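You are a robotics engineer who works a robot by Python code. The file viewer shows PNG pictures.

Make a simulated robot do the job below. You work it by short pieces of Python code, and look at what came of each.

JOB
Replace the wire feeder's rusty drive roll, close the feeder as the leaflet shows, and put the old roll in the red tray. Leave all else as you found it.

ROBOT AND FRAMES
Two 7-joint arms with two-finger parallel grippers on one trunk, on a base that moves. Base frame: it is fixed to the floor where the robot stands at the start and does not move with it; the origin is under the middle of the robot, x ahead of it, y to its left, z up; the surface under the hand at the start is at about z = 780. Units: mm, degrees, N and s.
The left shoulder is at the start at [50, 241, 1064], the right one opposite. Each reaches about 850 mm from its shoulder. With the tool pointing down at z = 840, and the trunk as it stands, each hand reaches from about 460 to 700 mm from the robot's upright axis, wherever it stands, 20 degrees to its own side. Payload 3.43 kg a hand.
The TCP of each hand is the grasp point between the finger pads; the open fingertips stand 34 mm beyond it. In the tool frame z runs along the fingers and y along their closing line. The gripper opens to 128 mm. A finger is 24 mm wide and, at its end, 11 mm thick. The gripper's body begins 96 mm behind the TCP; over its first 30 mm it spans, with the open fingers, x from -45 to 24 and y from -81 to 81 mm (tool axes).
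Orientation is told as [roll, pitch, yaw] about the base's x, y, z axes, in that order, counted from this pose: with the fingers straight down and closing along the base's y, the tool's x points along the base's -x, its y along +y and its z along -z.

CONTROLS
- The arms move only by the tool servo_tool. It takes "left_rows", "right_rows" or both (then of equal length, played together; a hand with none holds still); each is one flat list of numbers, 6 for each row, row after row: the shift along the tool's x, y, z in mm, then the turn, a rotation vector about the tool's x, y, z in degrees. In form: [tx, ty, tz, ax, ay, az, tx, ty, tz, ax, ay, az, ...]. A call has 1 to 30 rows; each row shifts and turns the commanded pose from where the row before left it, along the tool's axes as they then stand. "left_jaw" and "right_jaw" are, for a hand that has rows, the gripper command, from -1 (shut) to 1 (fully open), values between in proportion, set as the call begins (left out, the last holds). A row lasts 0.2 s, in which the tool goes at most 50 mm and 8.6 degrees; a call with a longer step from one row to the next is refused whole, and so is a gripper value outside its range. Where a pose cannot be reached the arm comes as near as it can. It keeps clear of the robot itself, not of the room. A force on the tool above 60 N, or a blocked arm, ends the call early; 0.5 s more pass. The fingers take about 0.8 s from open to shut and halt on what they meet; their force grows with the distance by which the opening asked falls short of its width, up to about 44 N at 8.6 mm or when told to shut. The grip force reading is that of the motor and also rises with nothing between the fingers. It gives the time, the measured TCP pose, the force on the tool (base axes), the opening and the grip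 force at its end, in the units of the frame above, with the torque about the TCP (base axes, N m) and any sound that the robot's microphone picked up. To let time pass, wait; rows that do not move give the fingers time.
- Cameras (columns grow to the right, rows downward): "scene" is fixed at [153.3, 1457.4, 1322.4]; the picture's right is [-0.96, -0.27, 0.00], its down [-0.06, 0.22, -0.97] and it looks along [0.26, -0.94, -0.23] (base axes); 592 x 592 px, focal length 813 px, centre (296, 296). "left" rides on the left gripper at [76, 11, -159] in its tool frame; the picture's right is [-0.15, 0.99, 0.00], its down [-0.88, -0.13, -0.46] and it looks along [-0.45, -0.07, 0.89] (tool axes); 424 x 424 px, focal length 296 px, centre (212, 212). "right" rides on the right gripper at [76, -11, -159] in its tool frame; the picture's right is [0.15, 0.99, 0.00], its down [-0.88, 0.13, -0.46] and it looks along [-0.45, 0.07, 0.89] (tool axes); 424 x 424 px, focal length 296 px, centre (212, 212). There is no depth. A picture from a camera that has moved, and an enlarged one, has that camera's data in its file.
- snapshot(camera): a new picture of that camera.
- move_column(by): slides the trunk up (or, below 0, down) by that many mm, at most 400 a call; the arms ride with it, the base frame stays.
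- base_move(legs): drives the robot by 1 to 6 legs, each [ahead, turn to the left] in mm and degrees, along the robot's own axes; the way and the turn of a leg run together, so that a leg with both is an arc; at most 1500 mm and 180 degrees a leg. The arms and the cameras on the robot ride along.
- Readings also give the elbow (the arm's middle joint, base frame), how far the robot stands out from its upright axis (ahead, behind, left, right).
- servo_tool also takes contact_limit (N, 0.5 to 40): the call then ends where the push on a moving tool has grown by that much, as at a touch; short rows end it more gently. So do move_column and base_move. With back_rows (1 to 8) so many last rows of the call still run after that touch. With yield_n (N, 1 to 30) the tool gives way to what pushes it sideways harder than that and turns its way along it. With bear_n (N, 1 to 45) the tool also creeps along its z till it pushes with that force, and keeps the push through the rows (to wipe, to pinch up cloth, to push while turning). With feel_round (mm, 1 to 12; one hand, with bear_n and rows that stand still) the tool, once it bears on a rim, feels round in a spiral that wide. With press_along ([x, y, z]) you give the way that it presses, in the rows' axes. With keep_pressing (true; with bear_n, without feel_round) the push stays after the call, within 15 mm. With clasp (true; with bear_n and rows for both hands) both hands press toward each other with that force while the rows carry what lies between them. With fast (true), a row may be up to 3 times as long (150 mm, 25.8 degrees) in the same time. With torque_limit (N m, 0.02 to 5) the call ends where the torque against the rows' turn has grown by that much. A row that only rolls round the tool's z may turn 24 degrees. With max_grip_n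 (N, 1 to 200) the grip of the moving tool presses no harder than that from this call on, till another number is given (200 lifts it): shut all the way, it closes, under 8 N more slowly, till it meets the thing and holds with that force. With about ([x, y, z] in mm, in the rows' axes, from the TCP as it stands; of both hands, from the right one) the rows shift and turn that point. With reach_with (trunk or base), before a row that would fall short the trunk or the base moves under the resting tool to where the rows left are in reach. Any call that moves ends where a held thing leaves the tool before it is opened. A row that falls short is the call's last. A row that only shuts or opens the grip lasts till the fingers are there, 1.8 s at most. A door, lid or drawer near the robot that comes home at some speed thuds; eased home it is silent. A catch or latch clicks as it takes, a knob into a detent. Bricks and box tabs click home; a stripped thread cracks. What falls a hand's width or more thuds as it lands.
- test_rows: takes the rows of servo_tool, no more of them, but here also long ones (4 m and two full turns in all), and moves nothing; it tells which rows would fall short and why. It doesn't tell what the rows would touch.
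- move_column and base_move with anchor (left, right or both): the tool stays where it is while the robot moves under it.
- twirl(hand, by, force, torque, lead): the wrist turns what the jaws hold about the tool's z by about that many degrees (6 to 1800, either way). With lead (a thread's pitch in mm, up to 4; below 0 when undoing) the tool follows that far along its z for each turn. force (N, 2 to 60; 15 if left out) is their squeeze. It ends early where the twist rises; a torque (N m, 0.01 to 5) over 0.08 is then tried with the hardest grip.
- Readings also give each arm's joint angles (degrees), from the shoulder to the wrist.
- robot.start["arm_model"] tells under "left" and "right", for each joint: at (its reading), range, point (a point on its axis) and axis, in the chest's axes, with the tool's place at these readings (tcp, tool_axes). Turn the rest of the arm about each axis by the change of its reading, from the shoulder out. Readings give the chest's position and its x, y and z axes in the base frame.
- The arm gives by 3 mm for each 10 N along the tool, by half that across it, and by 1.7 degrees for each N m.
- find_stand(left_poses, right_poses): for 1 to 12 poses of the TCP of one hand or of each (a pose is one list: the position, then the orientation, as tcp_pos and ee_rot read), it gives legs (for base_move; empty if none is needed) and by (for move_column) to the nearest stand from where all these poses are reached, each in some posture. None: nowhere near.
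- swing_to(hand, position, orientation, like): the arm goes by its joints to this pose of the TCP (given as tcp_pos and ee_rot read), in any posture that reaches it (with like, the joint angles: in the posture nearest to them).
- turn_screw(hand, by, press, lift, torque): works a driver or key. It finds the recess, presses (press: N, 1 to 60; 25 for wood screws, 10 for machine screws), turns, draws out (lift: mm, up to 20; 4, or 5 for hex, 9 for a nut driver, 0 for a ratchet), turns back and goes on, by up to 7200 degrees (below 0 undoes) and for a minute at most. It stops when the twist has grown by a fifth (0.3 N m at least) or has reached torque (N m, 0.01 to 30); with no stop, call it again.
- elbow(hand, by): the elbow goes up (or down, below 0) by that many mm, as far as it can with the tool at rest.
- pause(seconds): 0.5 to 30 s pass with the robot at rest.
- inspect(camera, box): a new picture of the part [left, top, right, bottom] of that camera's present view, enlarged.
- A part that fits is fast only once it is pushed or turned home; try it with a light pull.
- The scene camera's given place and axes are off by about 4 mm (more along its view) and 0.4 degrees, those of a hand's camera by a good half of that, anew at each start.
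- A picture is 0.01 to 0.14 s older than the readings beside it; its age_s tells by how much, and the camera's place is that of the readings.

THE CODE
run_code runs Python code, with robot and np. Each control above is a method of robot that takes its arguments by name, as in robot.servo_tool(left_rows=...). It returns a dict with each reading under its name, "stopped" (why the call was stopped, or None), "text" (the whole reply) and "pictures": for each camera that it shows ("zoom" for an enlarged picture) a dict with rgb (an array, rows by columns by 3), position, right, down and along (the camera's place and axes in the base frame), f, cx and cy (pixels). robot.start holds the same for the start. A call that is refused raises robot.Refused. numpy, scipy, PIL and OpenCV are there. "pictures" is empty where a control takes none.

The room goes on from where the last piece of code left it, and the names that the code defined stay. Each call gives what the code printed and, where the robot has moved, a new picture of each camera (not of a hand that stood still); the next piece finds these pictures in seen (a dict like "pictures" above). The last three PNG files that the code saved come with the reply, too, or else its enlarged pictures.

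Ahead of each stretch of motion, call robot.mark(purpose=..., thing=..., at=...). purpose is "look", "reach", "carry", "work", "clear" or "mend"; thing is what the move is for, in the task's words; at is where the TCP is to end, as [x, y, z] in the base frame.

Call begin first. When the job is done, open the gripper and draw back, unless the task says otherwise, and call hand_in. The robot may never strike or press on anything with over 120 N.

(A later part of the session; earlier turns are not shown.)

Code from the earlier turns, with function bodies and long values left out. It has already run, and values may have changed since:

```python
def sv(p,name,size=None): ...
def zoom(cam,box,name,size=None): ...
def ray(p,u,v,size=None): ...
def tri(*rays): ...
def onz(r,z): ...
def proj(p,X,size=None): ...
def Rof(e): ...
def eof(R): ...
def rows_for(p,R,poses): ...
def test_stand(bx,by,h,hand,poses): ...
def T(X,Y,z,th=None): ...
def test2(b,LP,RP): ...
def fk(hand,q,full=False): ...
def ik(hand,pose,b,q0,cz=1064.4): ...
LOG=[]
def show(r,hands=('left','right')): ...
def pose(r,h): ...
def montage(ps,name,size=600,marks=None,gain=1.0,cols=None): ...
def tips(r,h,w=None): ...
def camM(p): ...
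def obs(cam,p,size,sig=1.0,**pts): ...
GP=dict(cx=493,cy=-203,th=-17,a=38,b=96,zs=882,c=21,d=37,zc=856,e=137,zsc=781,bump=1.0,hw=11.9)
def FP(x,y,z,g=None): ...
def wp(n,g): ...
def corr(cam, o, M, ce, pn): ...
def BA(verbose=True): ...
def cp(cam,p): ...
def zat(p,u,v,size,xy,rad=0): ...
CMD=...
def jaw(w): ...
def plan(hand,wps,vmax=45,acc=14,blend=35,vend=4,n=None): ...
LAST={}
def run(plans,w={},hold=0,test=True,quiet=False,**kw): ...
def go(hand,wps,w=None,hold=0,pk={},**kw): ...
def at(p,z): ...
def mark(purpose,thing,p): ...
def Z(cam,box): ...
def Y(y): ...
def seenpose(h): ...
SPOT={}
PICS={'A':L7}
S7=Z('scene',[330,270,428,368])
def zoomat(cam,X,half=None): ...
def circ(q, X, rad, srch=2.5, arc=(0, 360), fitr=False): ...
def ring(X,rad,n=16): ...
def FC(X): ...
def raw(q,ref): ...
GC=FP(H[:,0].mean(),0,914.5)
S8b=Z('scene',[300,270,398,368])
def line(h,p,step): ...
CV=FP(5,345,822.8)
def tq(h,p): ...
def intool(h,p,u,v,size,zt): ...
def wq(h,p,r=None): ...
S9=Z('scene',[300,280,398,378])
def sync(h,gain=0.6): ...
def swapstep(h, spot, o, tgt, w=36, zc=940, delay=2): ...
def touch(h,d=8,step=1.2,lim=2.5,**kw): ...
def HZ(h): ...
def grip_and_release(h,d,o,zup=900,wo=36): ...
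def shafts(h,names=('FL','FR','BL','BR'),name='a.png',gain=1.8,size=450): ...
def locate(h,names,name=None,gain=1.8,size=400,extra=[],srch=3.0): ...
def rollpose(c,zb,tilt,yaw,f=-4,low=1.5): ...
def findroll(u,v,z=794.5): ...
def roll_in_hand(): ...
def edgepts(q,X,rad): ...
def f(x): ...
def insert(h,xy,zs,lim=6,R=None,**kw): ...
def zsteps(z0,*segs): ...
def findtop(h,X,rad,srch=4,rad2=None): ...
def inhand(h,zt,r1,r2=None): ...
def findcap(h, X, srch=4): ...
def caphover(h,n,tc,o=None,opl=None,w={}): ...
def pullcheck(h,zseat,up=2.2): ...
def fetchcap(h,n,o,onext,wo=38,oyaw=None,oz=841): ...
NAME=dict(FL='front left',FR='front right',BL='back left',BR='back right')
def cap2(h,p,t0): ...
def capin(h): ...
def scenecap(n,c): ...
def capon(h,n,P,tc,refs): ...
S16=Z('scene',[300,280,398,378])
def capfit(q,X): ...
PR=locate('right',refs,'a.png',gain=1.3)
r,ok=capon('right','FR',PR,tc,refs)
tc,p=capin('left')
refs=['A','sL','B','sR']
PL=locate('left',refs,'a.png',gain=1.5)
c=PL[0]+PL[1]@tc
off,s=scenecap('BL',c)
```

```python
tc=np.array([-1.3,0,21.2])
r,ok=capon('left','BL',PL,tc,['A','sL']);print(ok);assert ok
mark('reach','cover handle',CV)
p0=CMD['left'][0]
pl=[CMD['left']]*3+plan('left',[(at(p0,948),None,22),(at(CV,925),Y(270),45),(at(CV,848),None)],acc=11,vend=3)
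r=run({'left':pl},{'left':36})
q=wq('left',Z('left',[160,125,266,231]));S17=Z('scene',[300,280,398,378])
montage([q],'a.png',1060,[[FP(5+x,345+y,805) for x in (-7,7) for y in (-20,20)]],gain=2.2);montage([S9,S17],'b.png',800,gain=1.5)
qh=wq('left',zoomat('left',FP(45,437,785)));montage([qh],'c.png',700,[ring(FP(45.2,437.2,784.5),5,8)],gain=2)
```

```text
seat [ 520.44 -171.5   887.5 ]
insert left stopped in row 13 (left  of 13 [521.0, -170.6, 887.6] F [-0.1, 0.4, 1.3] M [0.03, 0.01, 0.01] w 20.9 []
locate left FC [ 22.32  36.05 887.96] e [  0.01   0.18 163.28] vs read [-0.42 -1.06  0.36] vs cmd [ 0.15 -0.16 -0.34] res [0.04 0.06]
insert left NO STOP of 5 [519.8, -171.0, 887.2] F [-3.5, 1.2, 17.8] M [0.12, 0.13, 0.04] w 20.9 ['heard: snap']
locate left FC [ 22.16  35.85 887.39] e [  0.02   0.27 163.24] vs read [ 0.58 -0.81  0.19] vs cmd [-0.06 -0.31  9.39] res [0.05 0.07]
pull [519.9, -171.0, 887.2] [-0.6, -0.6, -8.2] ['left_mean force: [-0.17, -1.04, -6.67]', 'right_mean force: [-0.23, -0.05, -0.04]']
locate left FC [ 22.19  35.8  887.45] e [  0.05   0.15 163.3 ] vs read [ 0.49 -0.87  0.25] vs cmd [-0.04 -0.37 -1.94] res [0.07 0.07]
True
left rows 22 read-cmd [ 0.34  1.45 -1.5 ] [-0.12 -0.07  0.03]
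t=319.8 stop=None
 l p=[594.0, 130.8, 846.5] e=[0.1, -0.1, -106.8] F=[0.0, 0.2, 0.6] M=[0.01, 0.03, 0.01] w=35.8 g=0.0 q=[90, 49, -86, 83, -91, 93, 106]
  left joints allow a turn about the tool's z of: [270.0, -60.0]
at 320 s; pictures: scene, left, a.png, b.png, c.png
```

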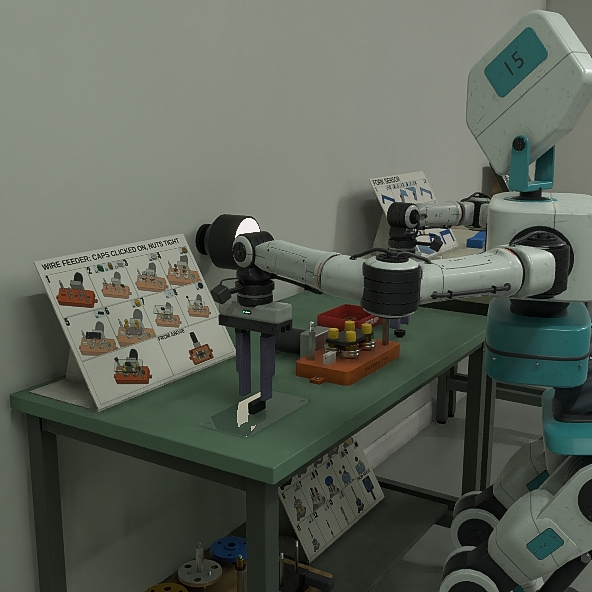

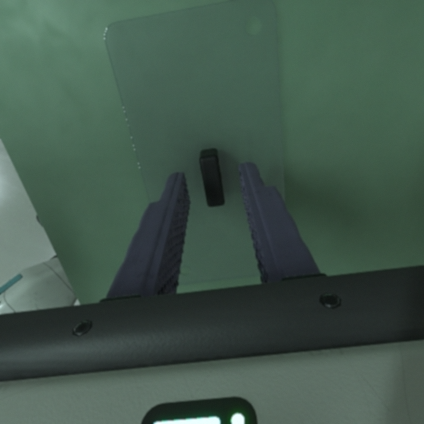

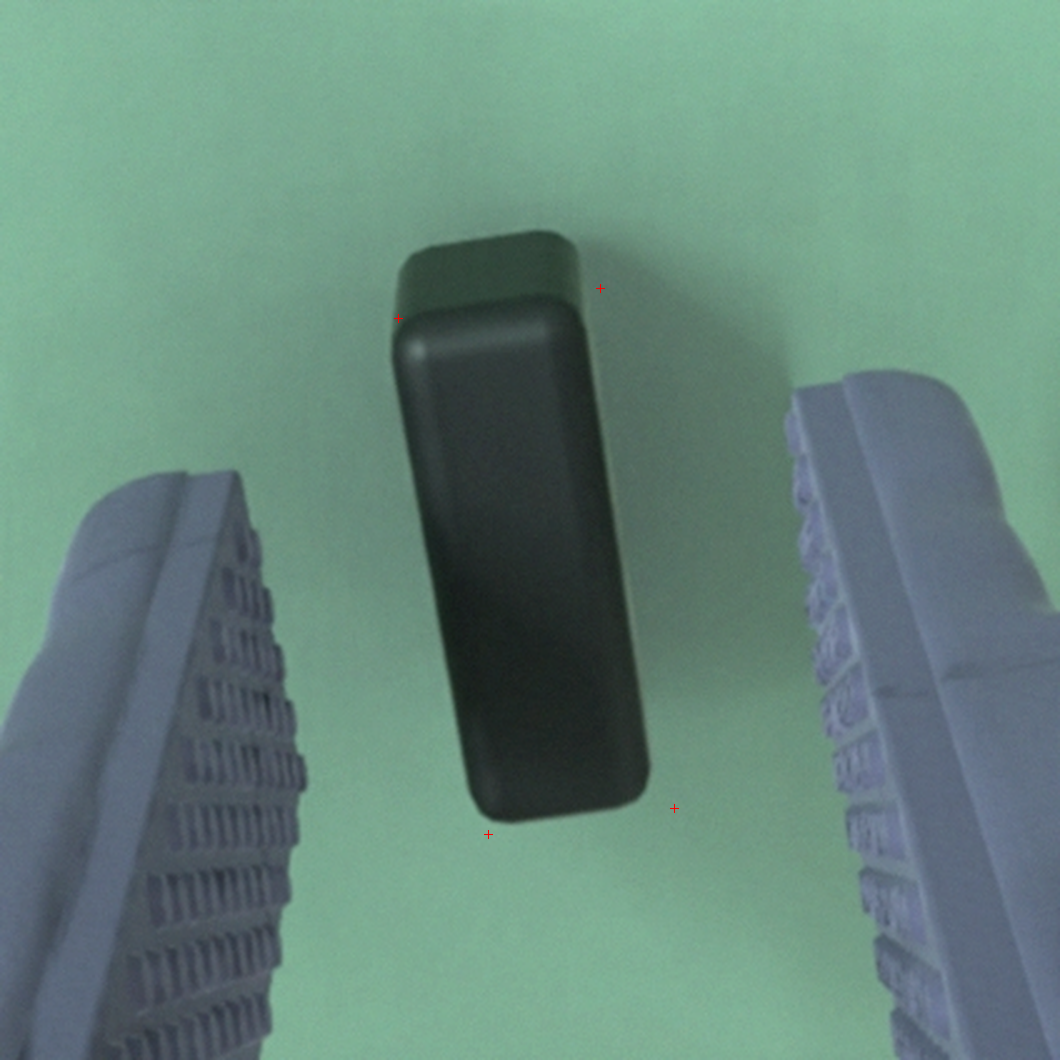

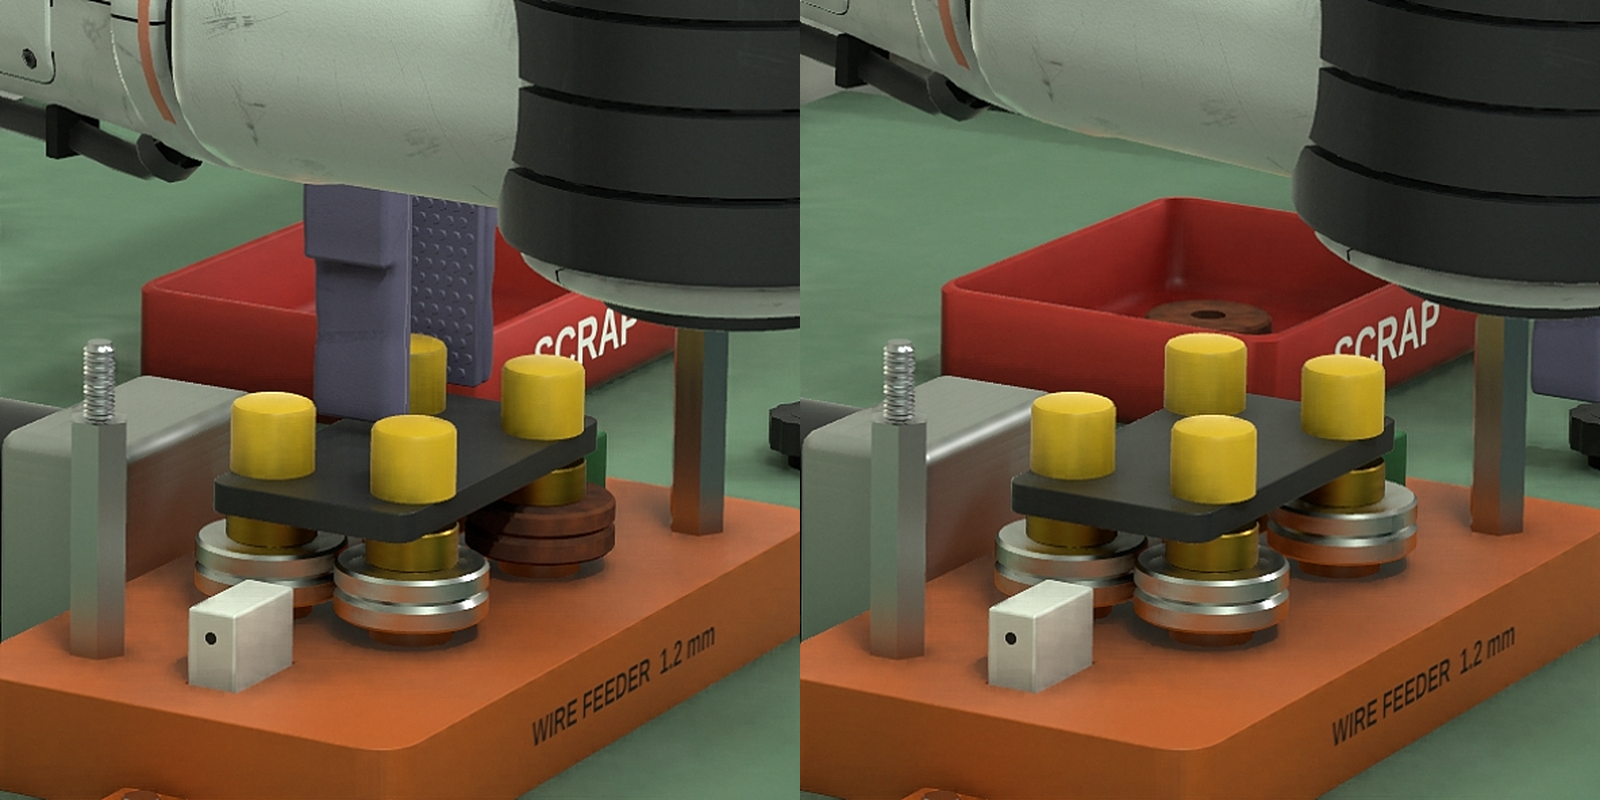

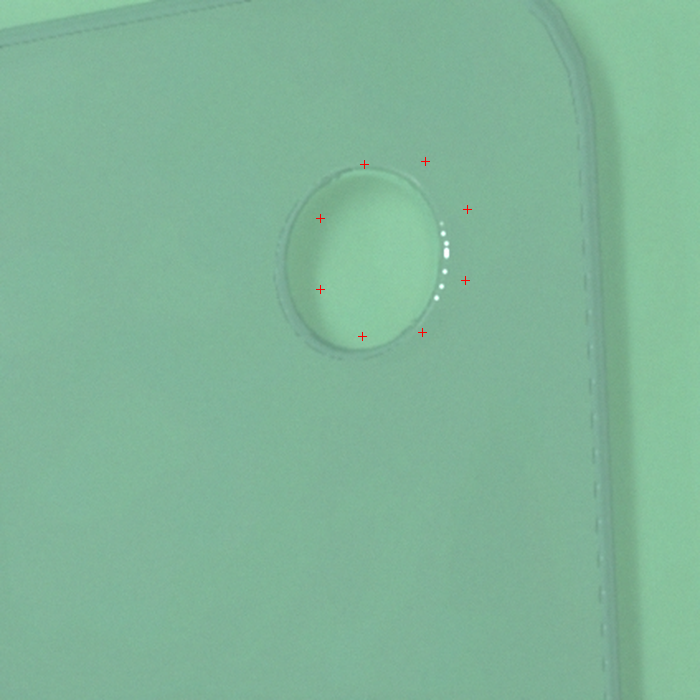

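```python
H=np.array([onz(ray(q,*uv,1060),803.5) for uv in [(395,385),(468,780),(587,340),(650,765)]]);print([FC(x) for x in H])
gc=FP(np.mean([FC(x)[0] for x in H]),345,821.3);print(gc)
Xn,qn,mk,e=findtop('right',at(SPOT['B'][0],796.6),4.2,rad2=7.8)
montage([qn],'c.png',600,[mk],2.2)
assert e<.12
CMD['left']=(pose(r,'left')[0],CMD['left'][1]);CMD['right']=(pose(r,'right')[0],CMD['right'][1])
r=run({'left':plan('left',[(gc,None)],acc=7,vend=2),'right':plan('right',[(at(Xn,819.4),None)],acc=7,vend=2)},quiet=True)
Xn,qn,mk,e=findtop('right',Xn,4.2,rad2=7.8);t=qn['R'].T@(Xn-qn['P']);print('nut in tool',t)
P,R=CMD['right']
r=run({'left':[CMD['left']],'right':[(P+R@[t[0],t[1],0],R)]},{'left':0,'right':0},max_grip_n=30)
assert 11<r['left_width']<15
mark('carry','clear cover',GC)
r=go('left',[(at(gc,950),None,70),(at(GC,970),Y(270),18),(at(GC,941.5),None)],pk=dict(acc=11,vend=2))
pA=zoomat('left',wp('A',GP));S18=Z('scene',[300,270,398,378])
montage([PICS['coverUpA'],pA],'a.png',800,gain=1.7);montage([S18],'b.png',1184,gain=1.6)
```

```text
[array([ -3.17, 359.87, 803.5 ]), array([ -2.93, 328.94, 803.5 ]), array([ 10.54, 361.08, 803.5 ]), array([ 10.65, 328.14, 803.5 ])]
[592.29 129.42 821.3 ]
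found [ 416.14 -452.89  796.6 ] 4.3 0.012 off [-0.66  0.61  0.  ]
    [ 415.88 -452.97  796.6 ] 7.57 0.081
found [ 415.66 -452.73  796.6 ] 4.31 0.011 off [-0.48  0.16  0.  ]
    [ 415.6  -452.74  796.6 ] 7.39 0.022
nut in tool [-0.23 -0.12 22.4 ]
left rows 1 read-cmd [-0.09 -0.62  1.4 ] [-0.12 -0.07  0.03]
right rows 1 read-cmd [-0.73  0.38 -0.5 ] [0.12 0.07 0.03]
t=322.1 stop=None
 l p=[592.2, 128.8, 822.7] e=[0.1, -0.1, -106.8] F=[0.7, -0.8, 0.6] M=[0.0, 0.02, 0.02] w=13.5 g=27.3 q=[88, 50, -89, 83, -91, 90, 107]
 r p=[415.6, -452.7, 818.9] e=[0.1, 0.1, -16.8] F=[0.4, 0.1, -0.6] M=[-0.02, -0.02, 0.01] w=26.3 g=29.3 q=[83, 68, -85, 128, -92, 91, -103]
  left joints allow a turn about the tool's z of: [270.0, -60.0] | right joints allow a turn about the tool's z of: [270.0, -70.0]
left rows 15 read-cmd [ 1.5  -2.13  0.4 ] [0.22 0.04 0.13]
t=325.4 stop=None
 l p=[490.3, -201.5, 941.9] e=[-0.1, 0.2, -106.7] F=[-0.5, -0.5, -1.6] M=[-0.01, -0.01, 0.0] w=13.4 g=26.7 q=[104, 9, -87, 88, -76, 96, 152]
  left joints allow a turn about the tool's z of: [320.0, -20.0]
at 325 s; pictures: scene, right, left, c.png, a.png, b.png
```

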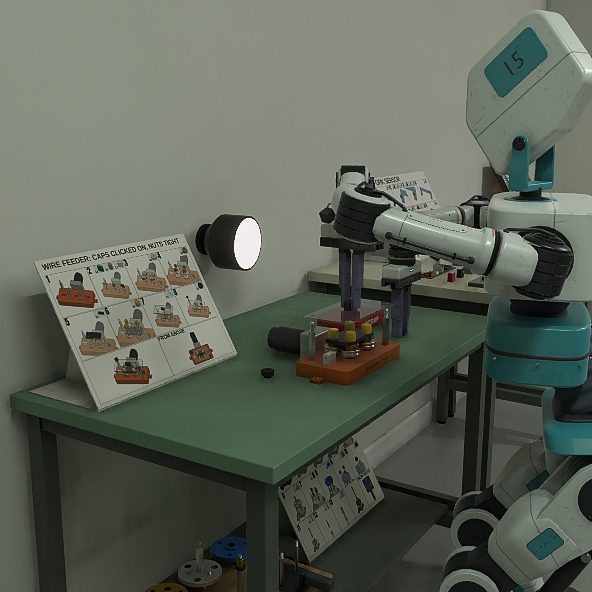

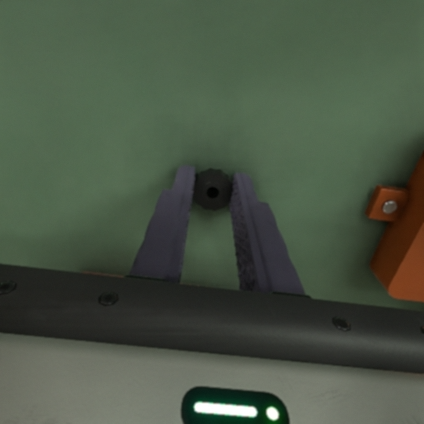

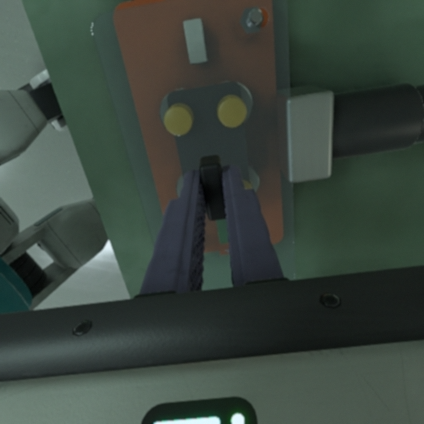

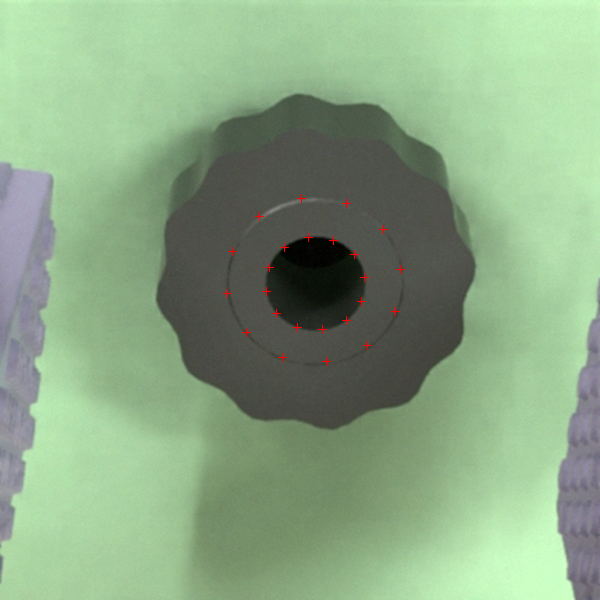

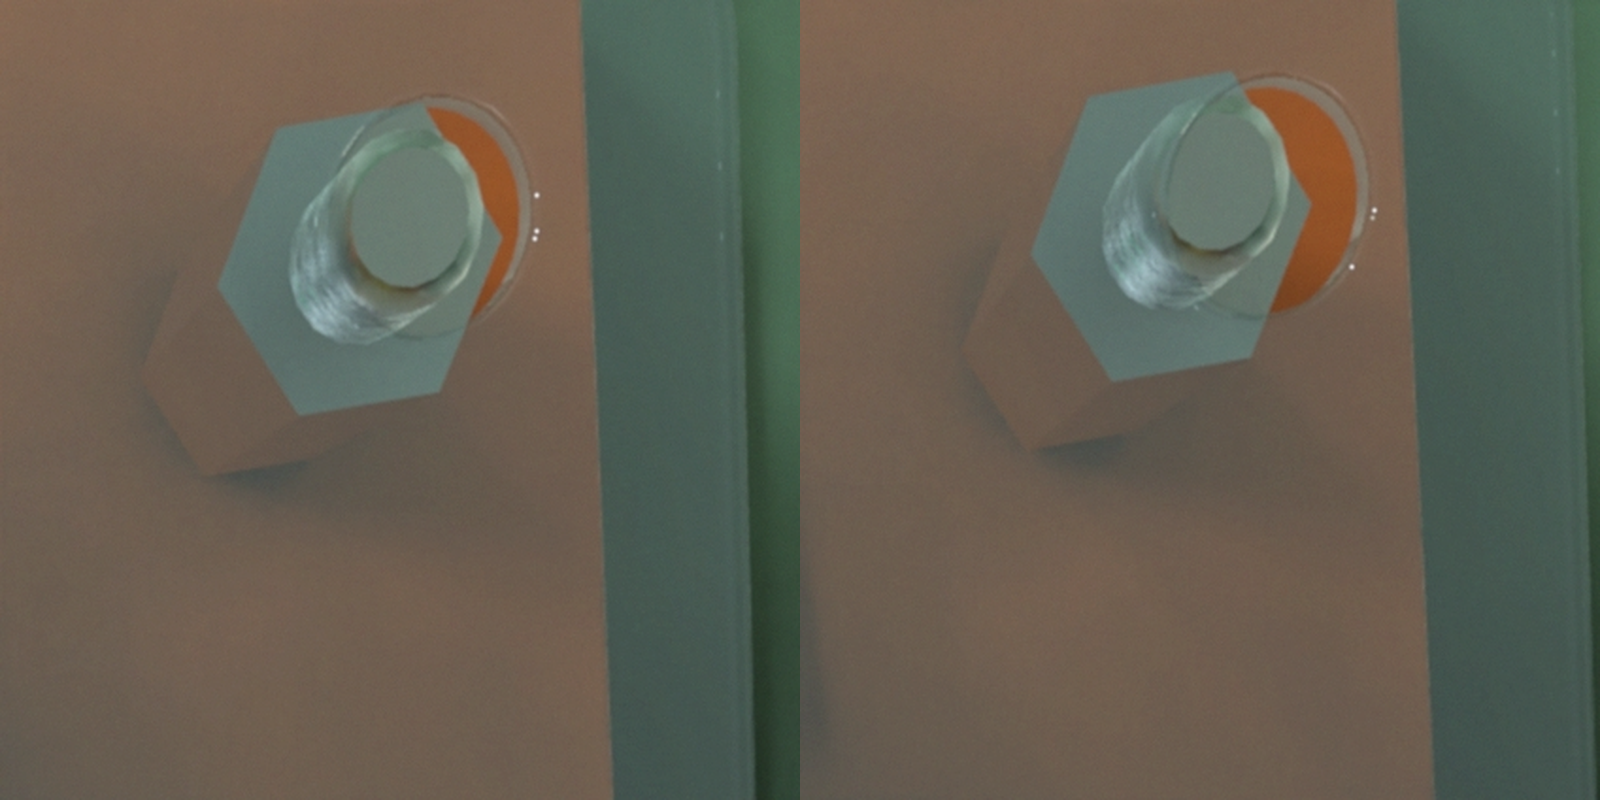

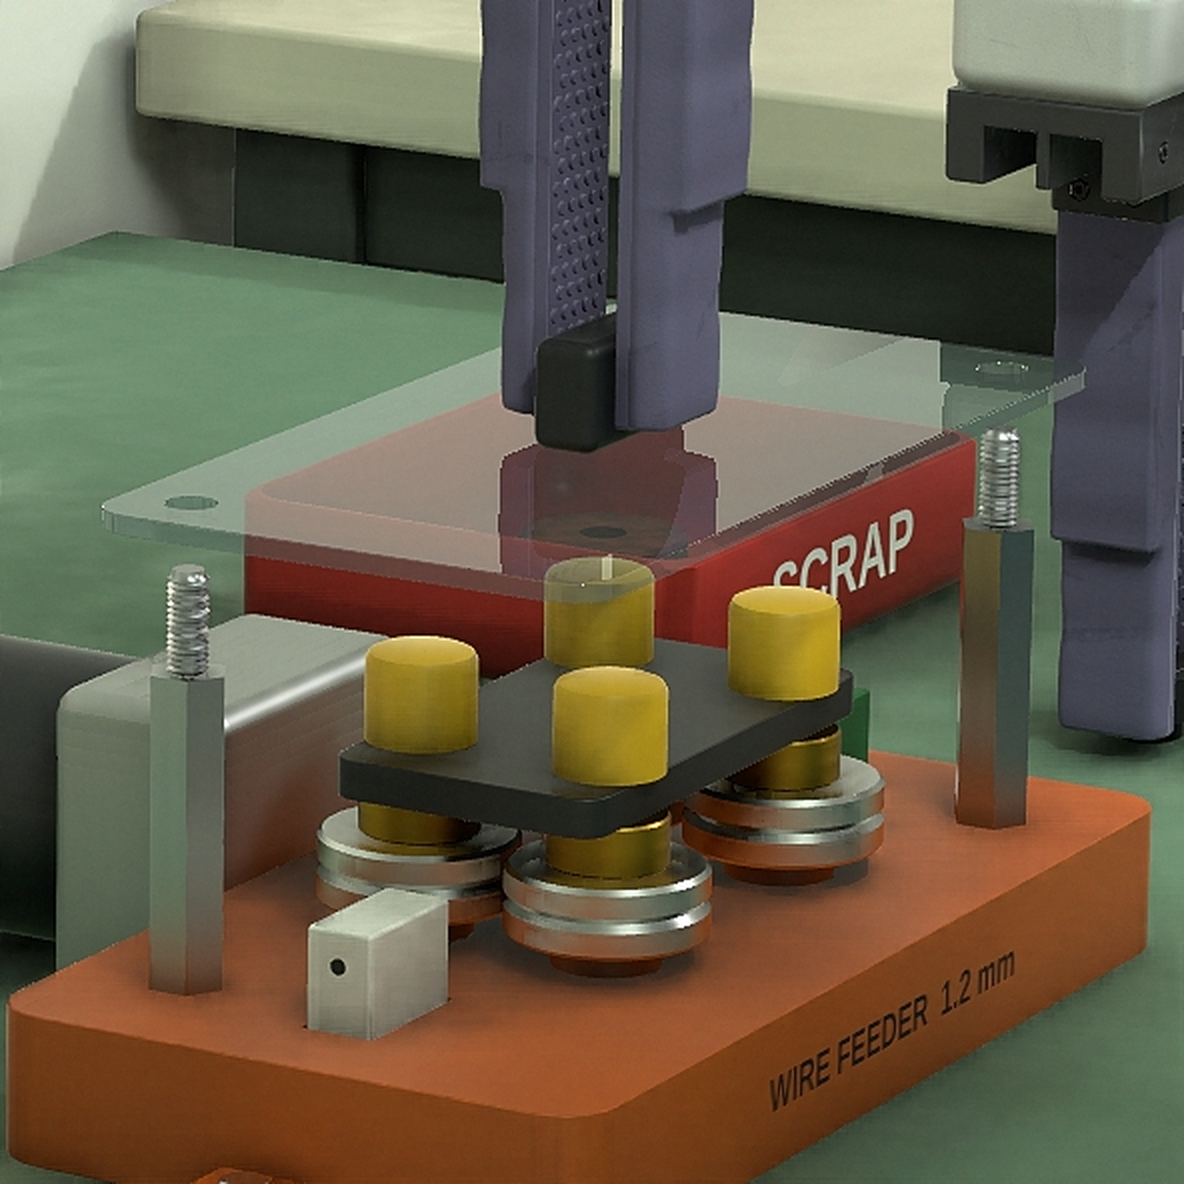

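```python
A=wp('A',GP);B=wp('B',GP);q=wq('left',pA);s=cp('scene',S18)
zA=zat(s,192,503,1184,A)-zat(s,190,570,1184,A);zB=zat(s,1001,368,1184,B)-zat(s,1002,432,1184,B);print(zA,zB)
d=(onz(ray(q,472,195,800),A[2]+11.3)-onz(ray(q,420,182,800),A[2]));print(d,'along scene right',d@s['right'],'seen',2*.172,-1*.183)
assert np.hypot(*d[:2])<3
P,R=CMD['left'];z0=P[2];zs_=z0-(A[2]+11.3-877.2);print(zs_)
seat=at(P-d,zs_)
r=insert('left',seat,zsteps(z0-1.5,(z0-13,2),(zs_+2,4),(zs_-5,1.3)),lim=6)
pA2=zoomat('left',wp('A',GP));S19=Z('scene',[300,270,398,378])
montage([S8b,S19],'a.png',800,gain=1.6);montage([pA2],'b.png',600,gain=1.6)
```

```text
13.199999999999932 13.299999999999955
[ 0.3  -2.19 11.3 ] along scene right 0.3005807011928811 seen 0.344 -0.183
914.5540795899306
insert left stopped in row 16 (left  of 16 [487.2, -198.9, 913.8] F [0.9, 0.0, 0.0] M [-0.08, 0.05, 0.01] w 13.4 []
at 329 s; pictures: scene, left, a.png, b.png
```

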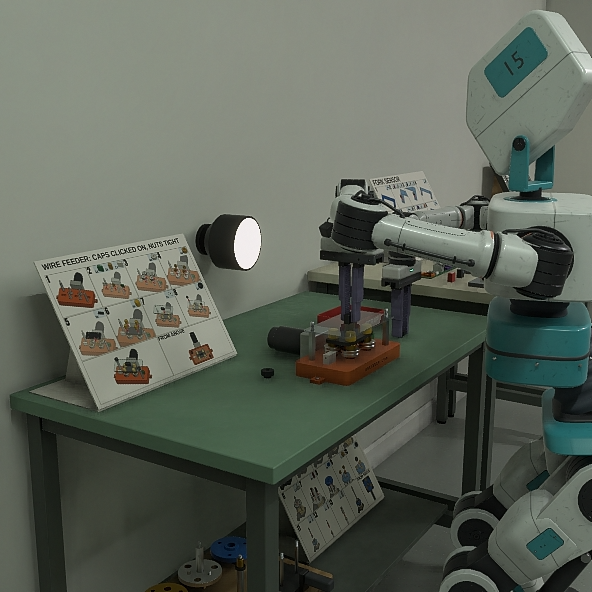

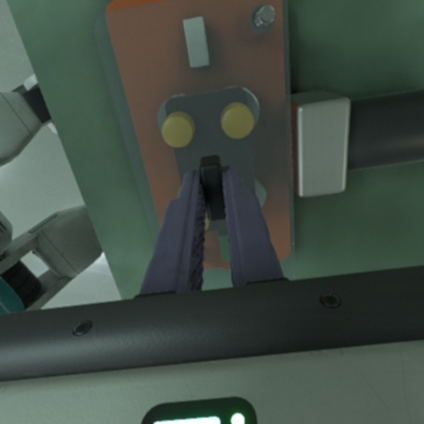

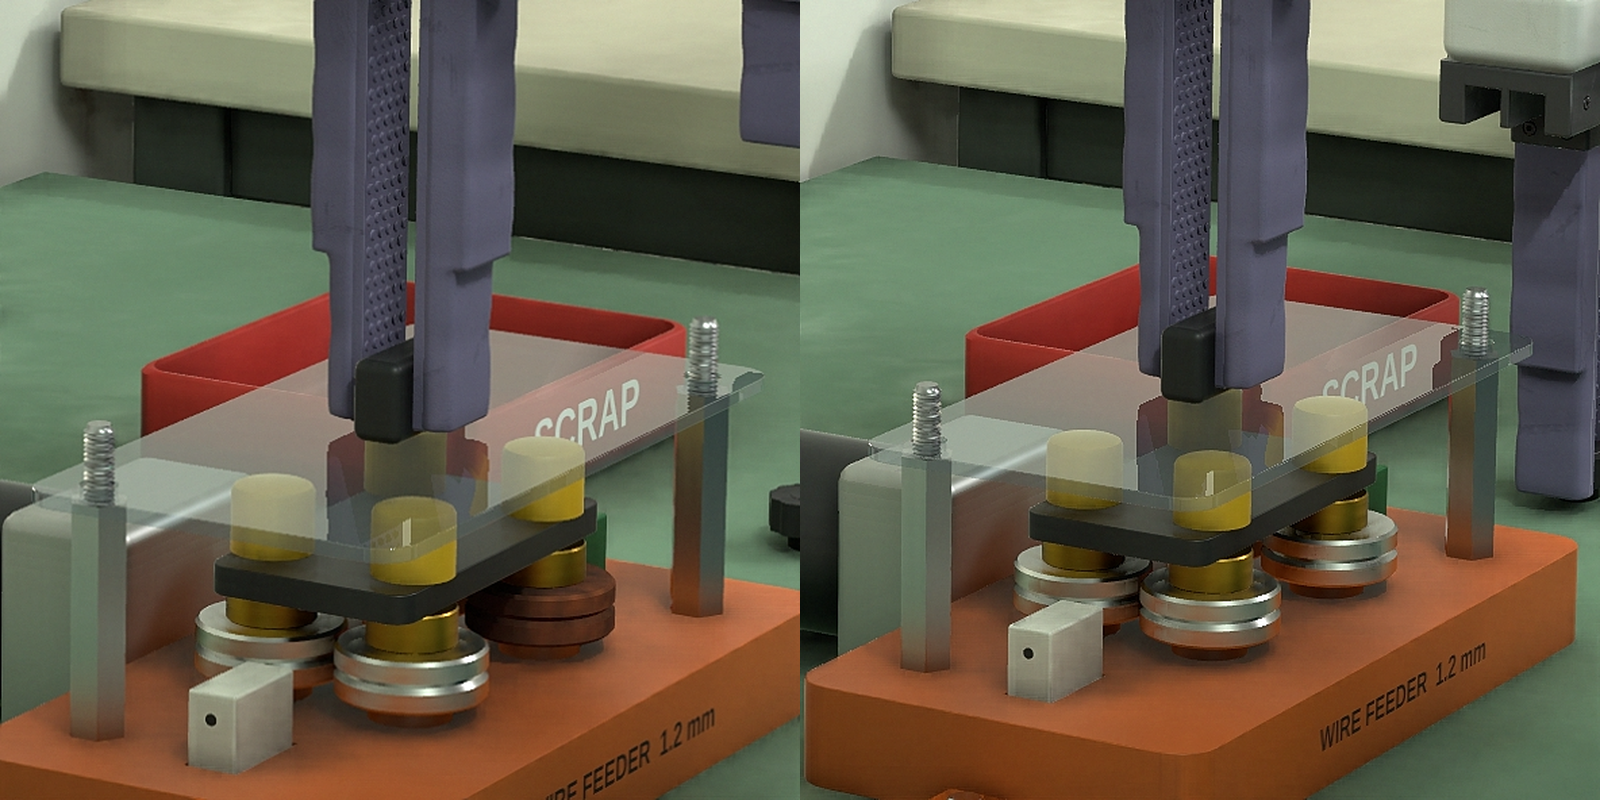

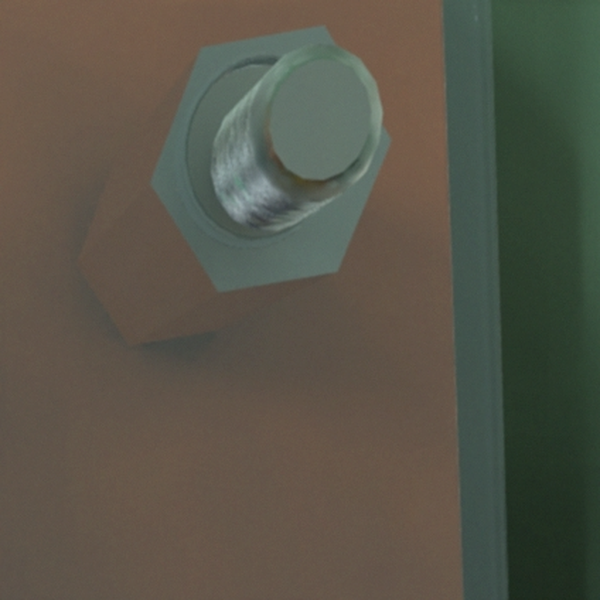

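```python
def nutin(h):
    q=tq(h,HZ(h));X1,a,e=circ(q,[0,0,22.5],4.3,srch=2,fitr=True);print('nut in hand',X1,a,e);return X1,q
tn,qn=nutin('right')
Rv=Rof(Y(0));hov=at(B,892.9+15.7+6)-Rv@tn
mark('carry','front right cover nut',at(B,921))
p0=CMD['left'][0];sa=SPOT['A'][0]
pl=[CMD['left']]*3+plan('left',[(at(p0,962),None,22),(at(sa,945),Y(268),45),(at(sa,841),None)],acc=11,vend=3)
pr=[CMD['right']]*6+plan('right',[(at(CMD['right'][0],950),None,50),(at(hov,965),Rv,18),(hov,Rv)],acc=11,vend=2)
r=run({'left':pl,'right':pr},{'left':44})
tn,qn=nutin('right')
def capray(h,n):
    P0,R0_=pose(LAST['r'],h);X0=wp(n,GP)-[0,0,.2];q=wq(h,zoomat(h,X0));X,e=capfit(q,X0)
    far=(X-q['position'])*[1,1,0];X=X+0.17*far/np.linalg.norm(far);d=R0_.T@(X-q['position']);print(n,e)
    return (X0,R0_.T@(q['position']-P0),d/np.linalg.norm(d))
PR=locate('right',['sR'],extra=[capray('right',n) for n in ('cFR','cFL')])
c=PR[0]+PR[1]@tn;print(FC(c),FC(B))
s=cp('scene',zoomat('scene',B,30))
montage([s,Z('right',[160,110,266,216])],'a.png',900,[ring(c,4.3,8)+ring(c-[0,0,15.7],8,12)+[B],None],1.6)
```

```text
nut in hand [-0.19  0.01 22.5 ] 4.31 0.012
left rows 18 read-cmd [ 0.9 -1.8  0.3] [-0.06 -0.19  0.03]
right rows 18 read-cmd [-0.9   0.06  0.3 ] [0.18 0.26 0.03]
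t=333.5 stop=None
 l p=[636.6, -73.2, 841.3] e=[0.2, 0.0, -108.8] F=[0.5, 0.1, -0.7] M=[0.0, -0.02, 0.03] w=44.2 g=0.0 q=[93, 18, -93, 65, -86, 89, 118]
 r p=[422.6, -276.2, 937.4] e=[0.1, 0.3, -16.8] F=[-0.6, 0.4, 0.2] M=[0.02, -0.01, 0.01] w=26.3 g=29.4 q=[102, 31, -82, 116, -74, 98, -77]
  left joints allow a turn about the tool's z of: [290.0, -50.0] | right joints allow a turn about the tool's z of: [290.0, -90.0]
nut in hand [-0.17 -0.01 22.5 ] 4.34 0.025
cFR 0.043
cFL 0.041
locate right FC [-41.11 -92.31 938.5 ] e [  0.11   0.09 -16.81] vs read [0.11 0.04 1.1 ] vs cmd [-0.79  0.1   1.4 ] res [0.07 0.17 0.1 ]
[-40.97 -92.27 916.  ] [-40.13 -92.16 892.85]
at 333 s; pictures: scene, right, left, a.png
```

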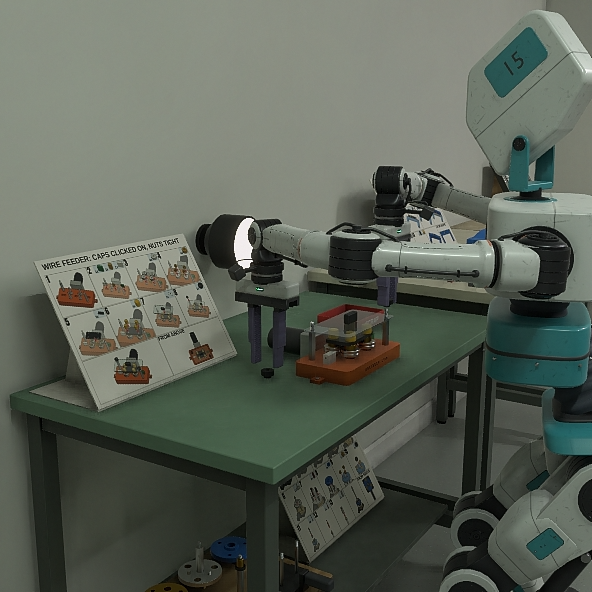

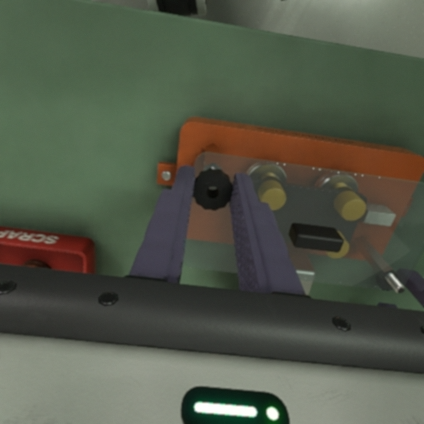

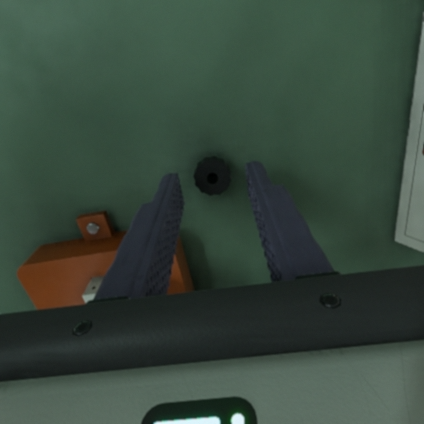

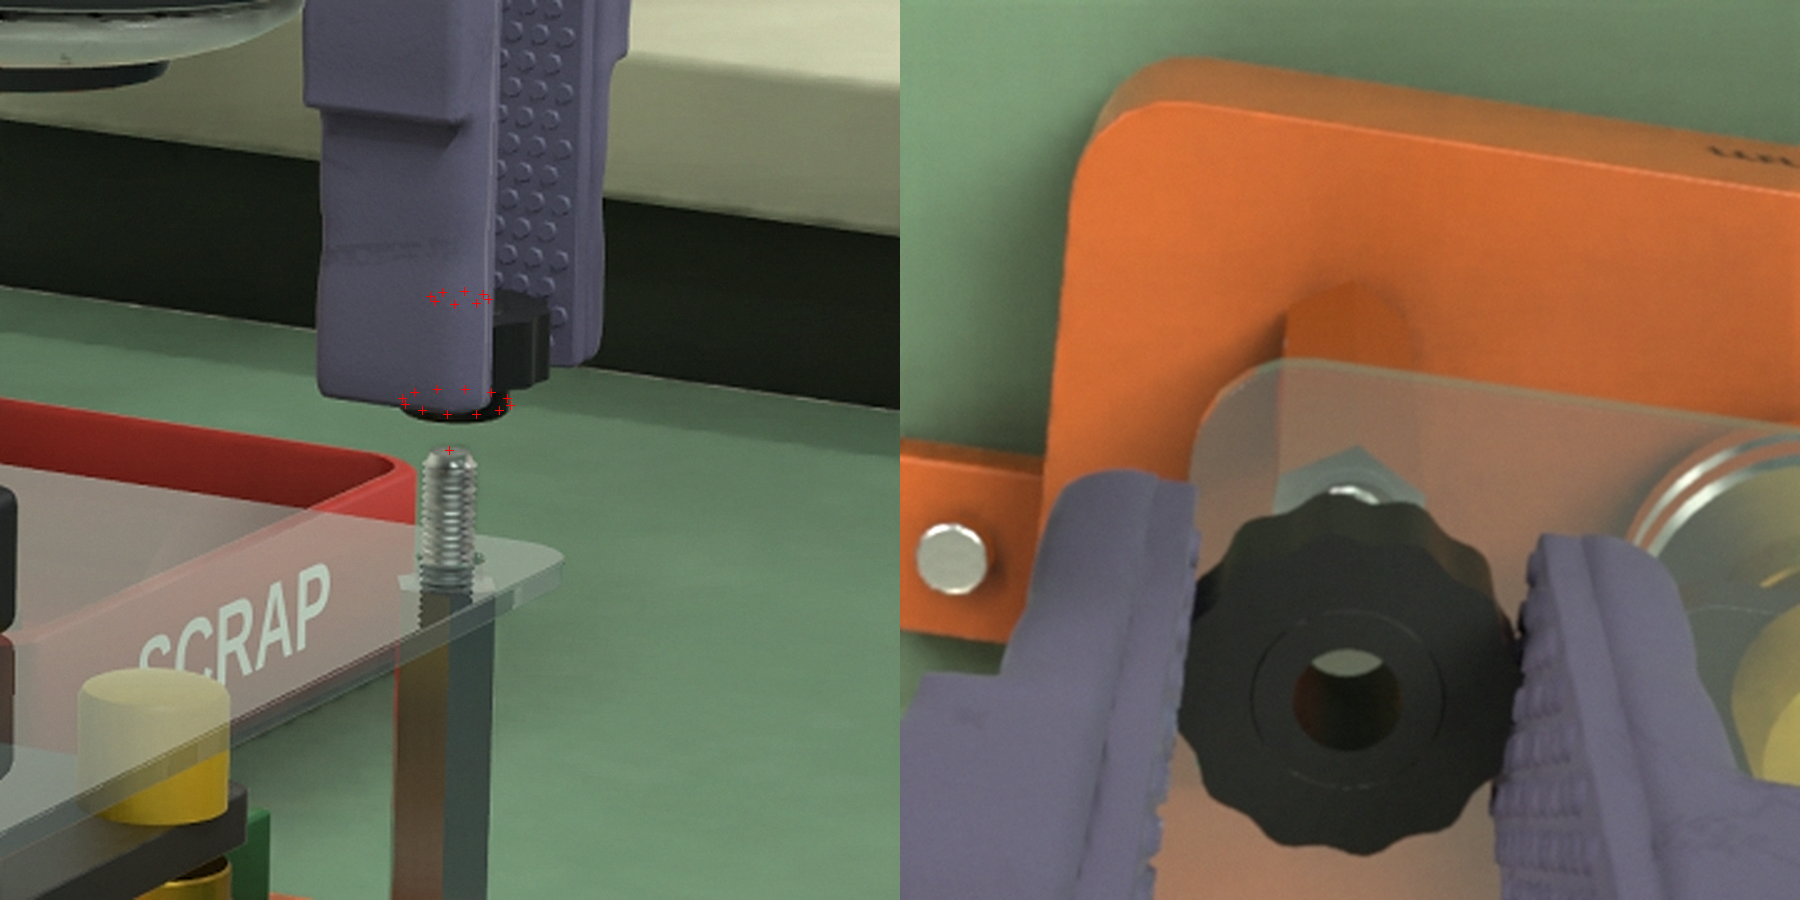

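```python
tn=np.array([-0.5,0,23.6]);CMD['right']=PR
seat=at(B,897.9)-PR[1]@tn;z0=PR[0][2];print(seat)
r=insert('right',seat,zsteps(z0-1.5,(z0-10,1.7),(seat[2]-7,1.6)),lim=5)
P=locate('right',['sR'],extra=[capray('right',n) for n in ('cFR','cFL')])
s=cp('scene',zoomat('scene',B,30))
montage([s,Z('right',[160,110,266,216])],'a.png',700,gain=1.6)
```

```text
[ 423.23 -276.21  921.5 ]
insert right stopped in row 13 (right of 15 [422.5, -276.0, 921.0] F [0.0, 0.0, 0.6] M [0.1, -0.02, -0.03] w 26.3 []
cFR 0.045
cFL 0.034
locate right FC [-40.29 -91.98 920.79] e [  0.19   0.05 -16.66] vs read [ 1.08 -0.08 -0.21] vs cmd [ 0.35  0.13 -0.91] res [0.14 0.23 0.1 ]
at 337 s; pictures: scene, right, a.png
```

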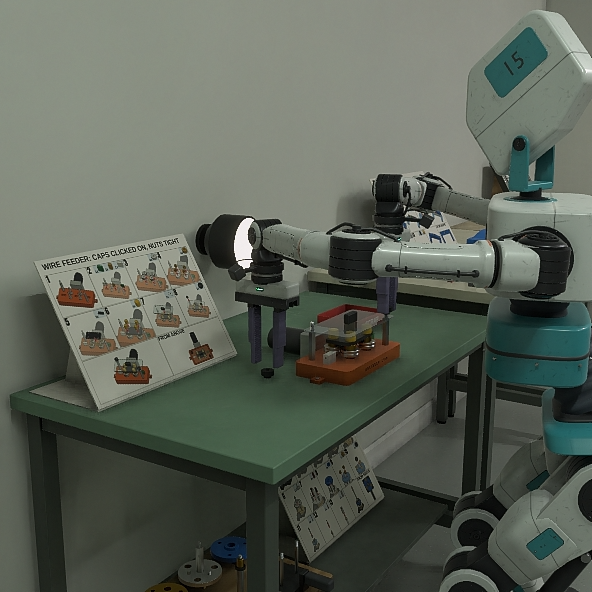

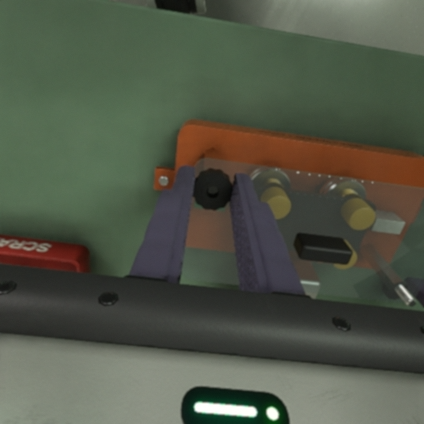

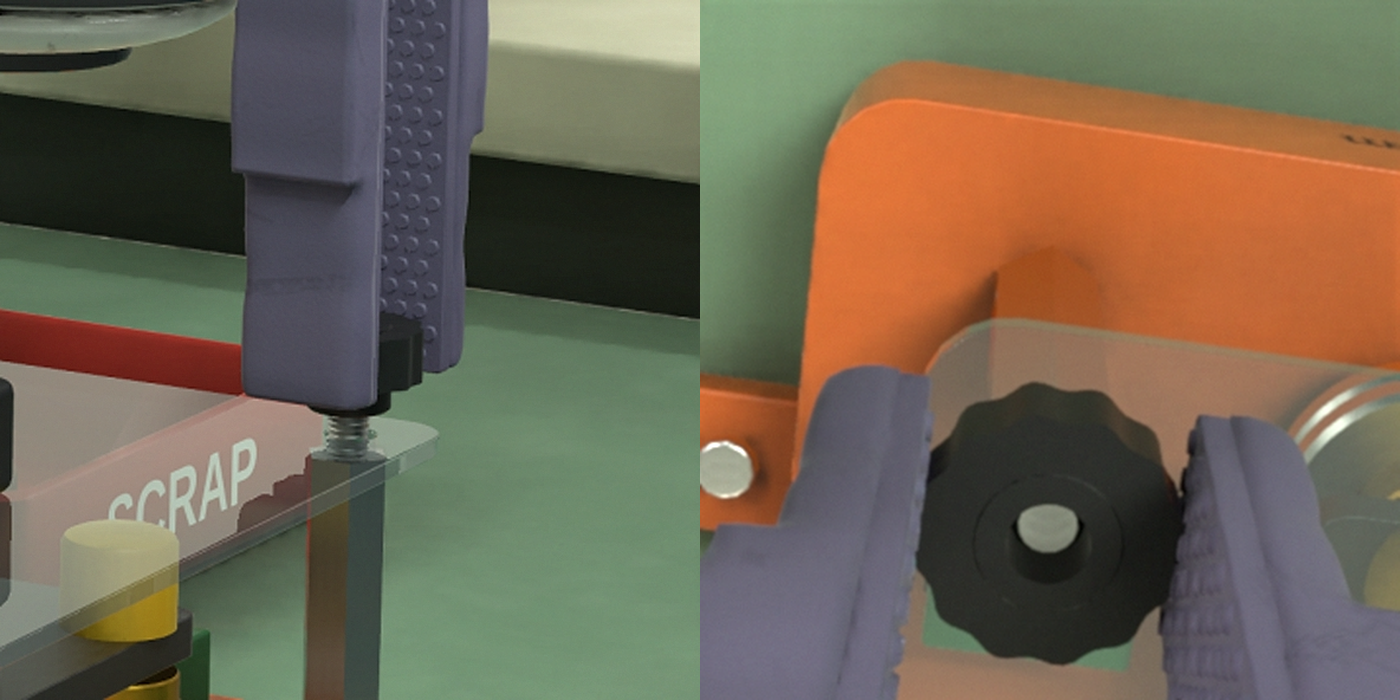

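```python
mark('work','front right cover nut',at(B,916))
r=robot.twirl(hand='right',by=1800,force=15,torque=0.4,lead=1.25);LOG.append(r);LAST['r']=r;show(r,['right'])
S20=Z('scene',[330,270,428,368])
montage([S7,S20],'a.png',900,gain=1.6);montage([Z('right',[160,125,266,231])],'b.png',600,gain=1.8)
```

```text
t=407.4 stop=the twist at the wrist rose to the torque asked for
 r p=[424.5, -276.7, 915.7] e=[0.1, -0.4, -159.8] F=[0.4, 0.9, -0.1] M=[0.01, -0.01, 0.01] w=41.2 g=0.2 q=[116, 31, -102, 116, -68, 83, 62]
  fingers rolled: 1463.0 | strokes: 11 | stopped: the twist at the wrist rose to the torque asked for
at 407 s; pictures: scene, right, a.png, b.png
```

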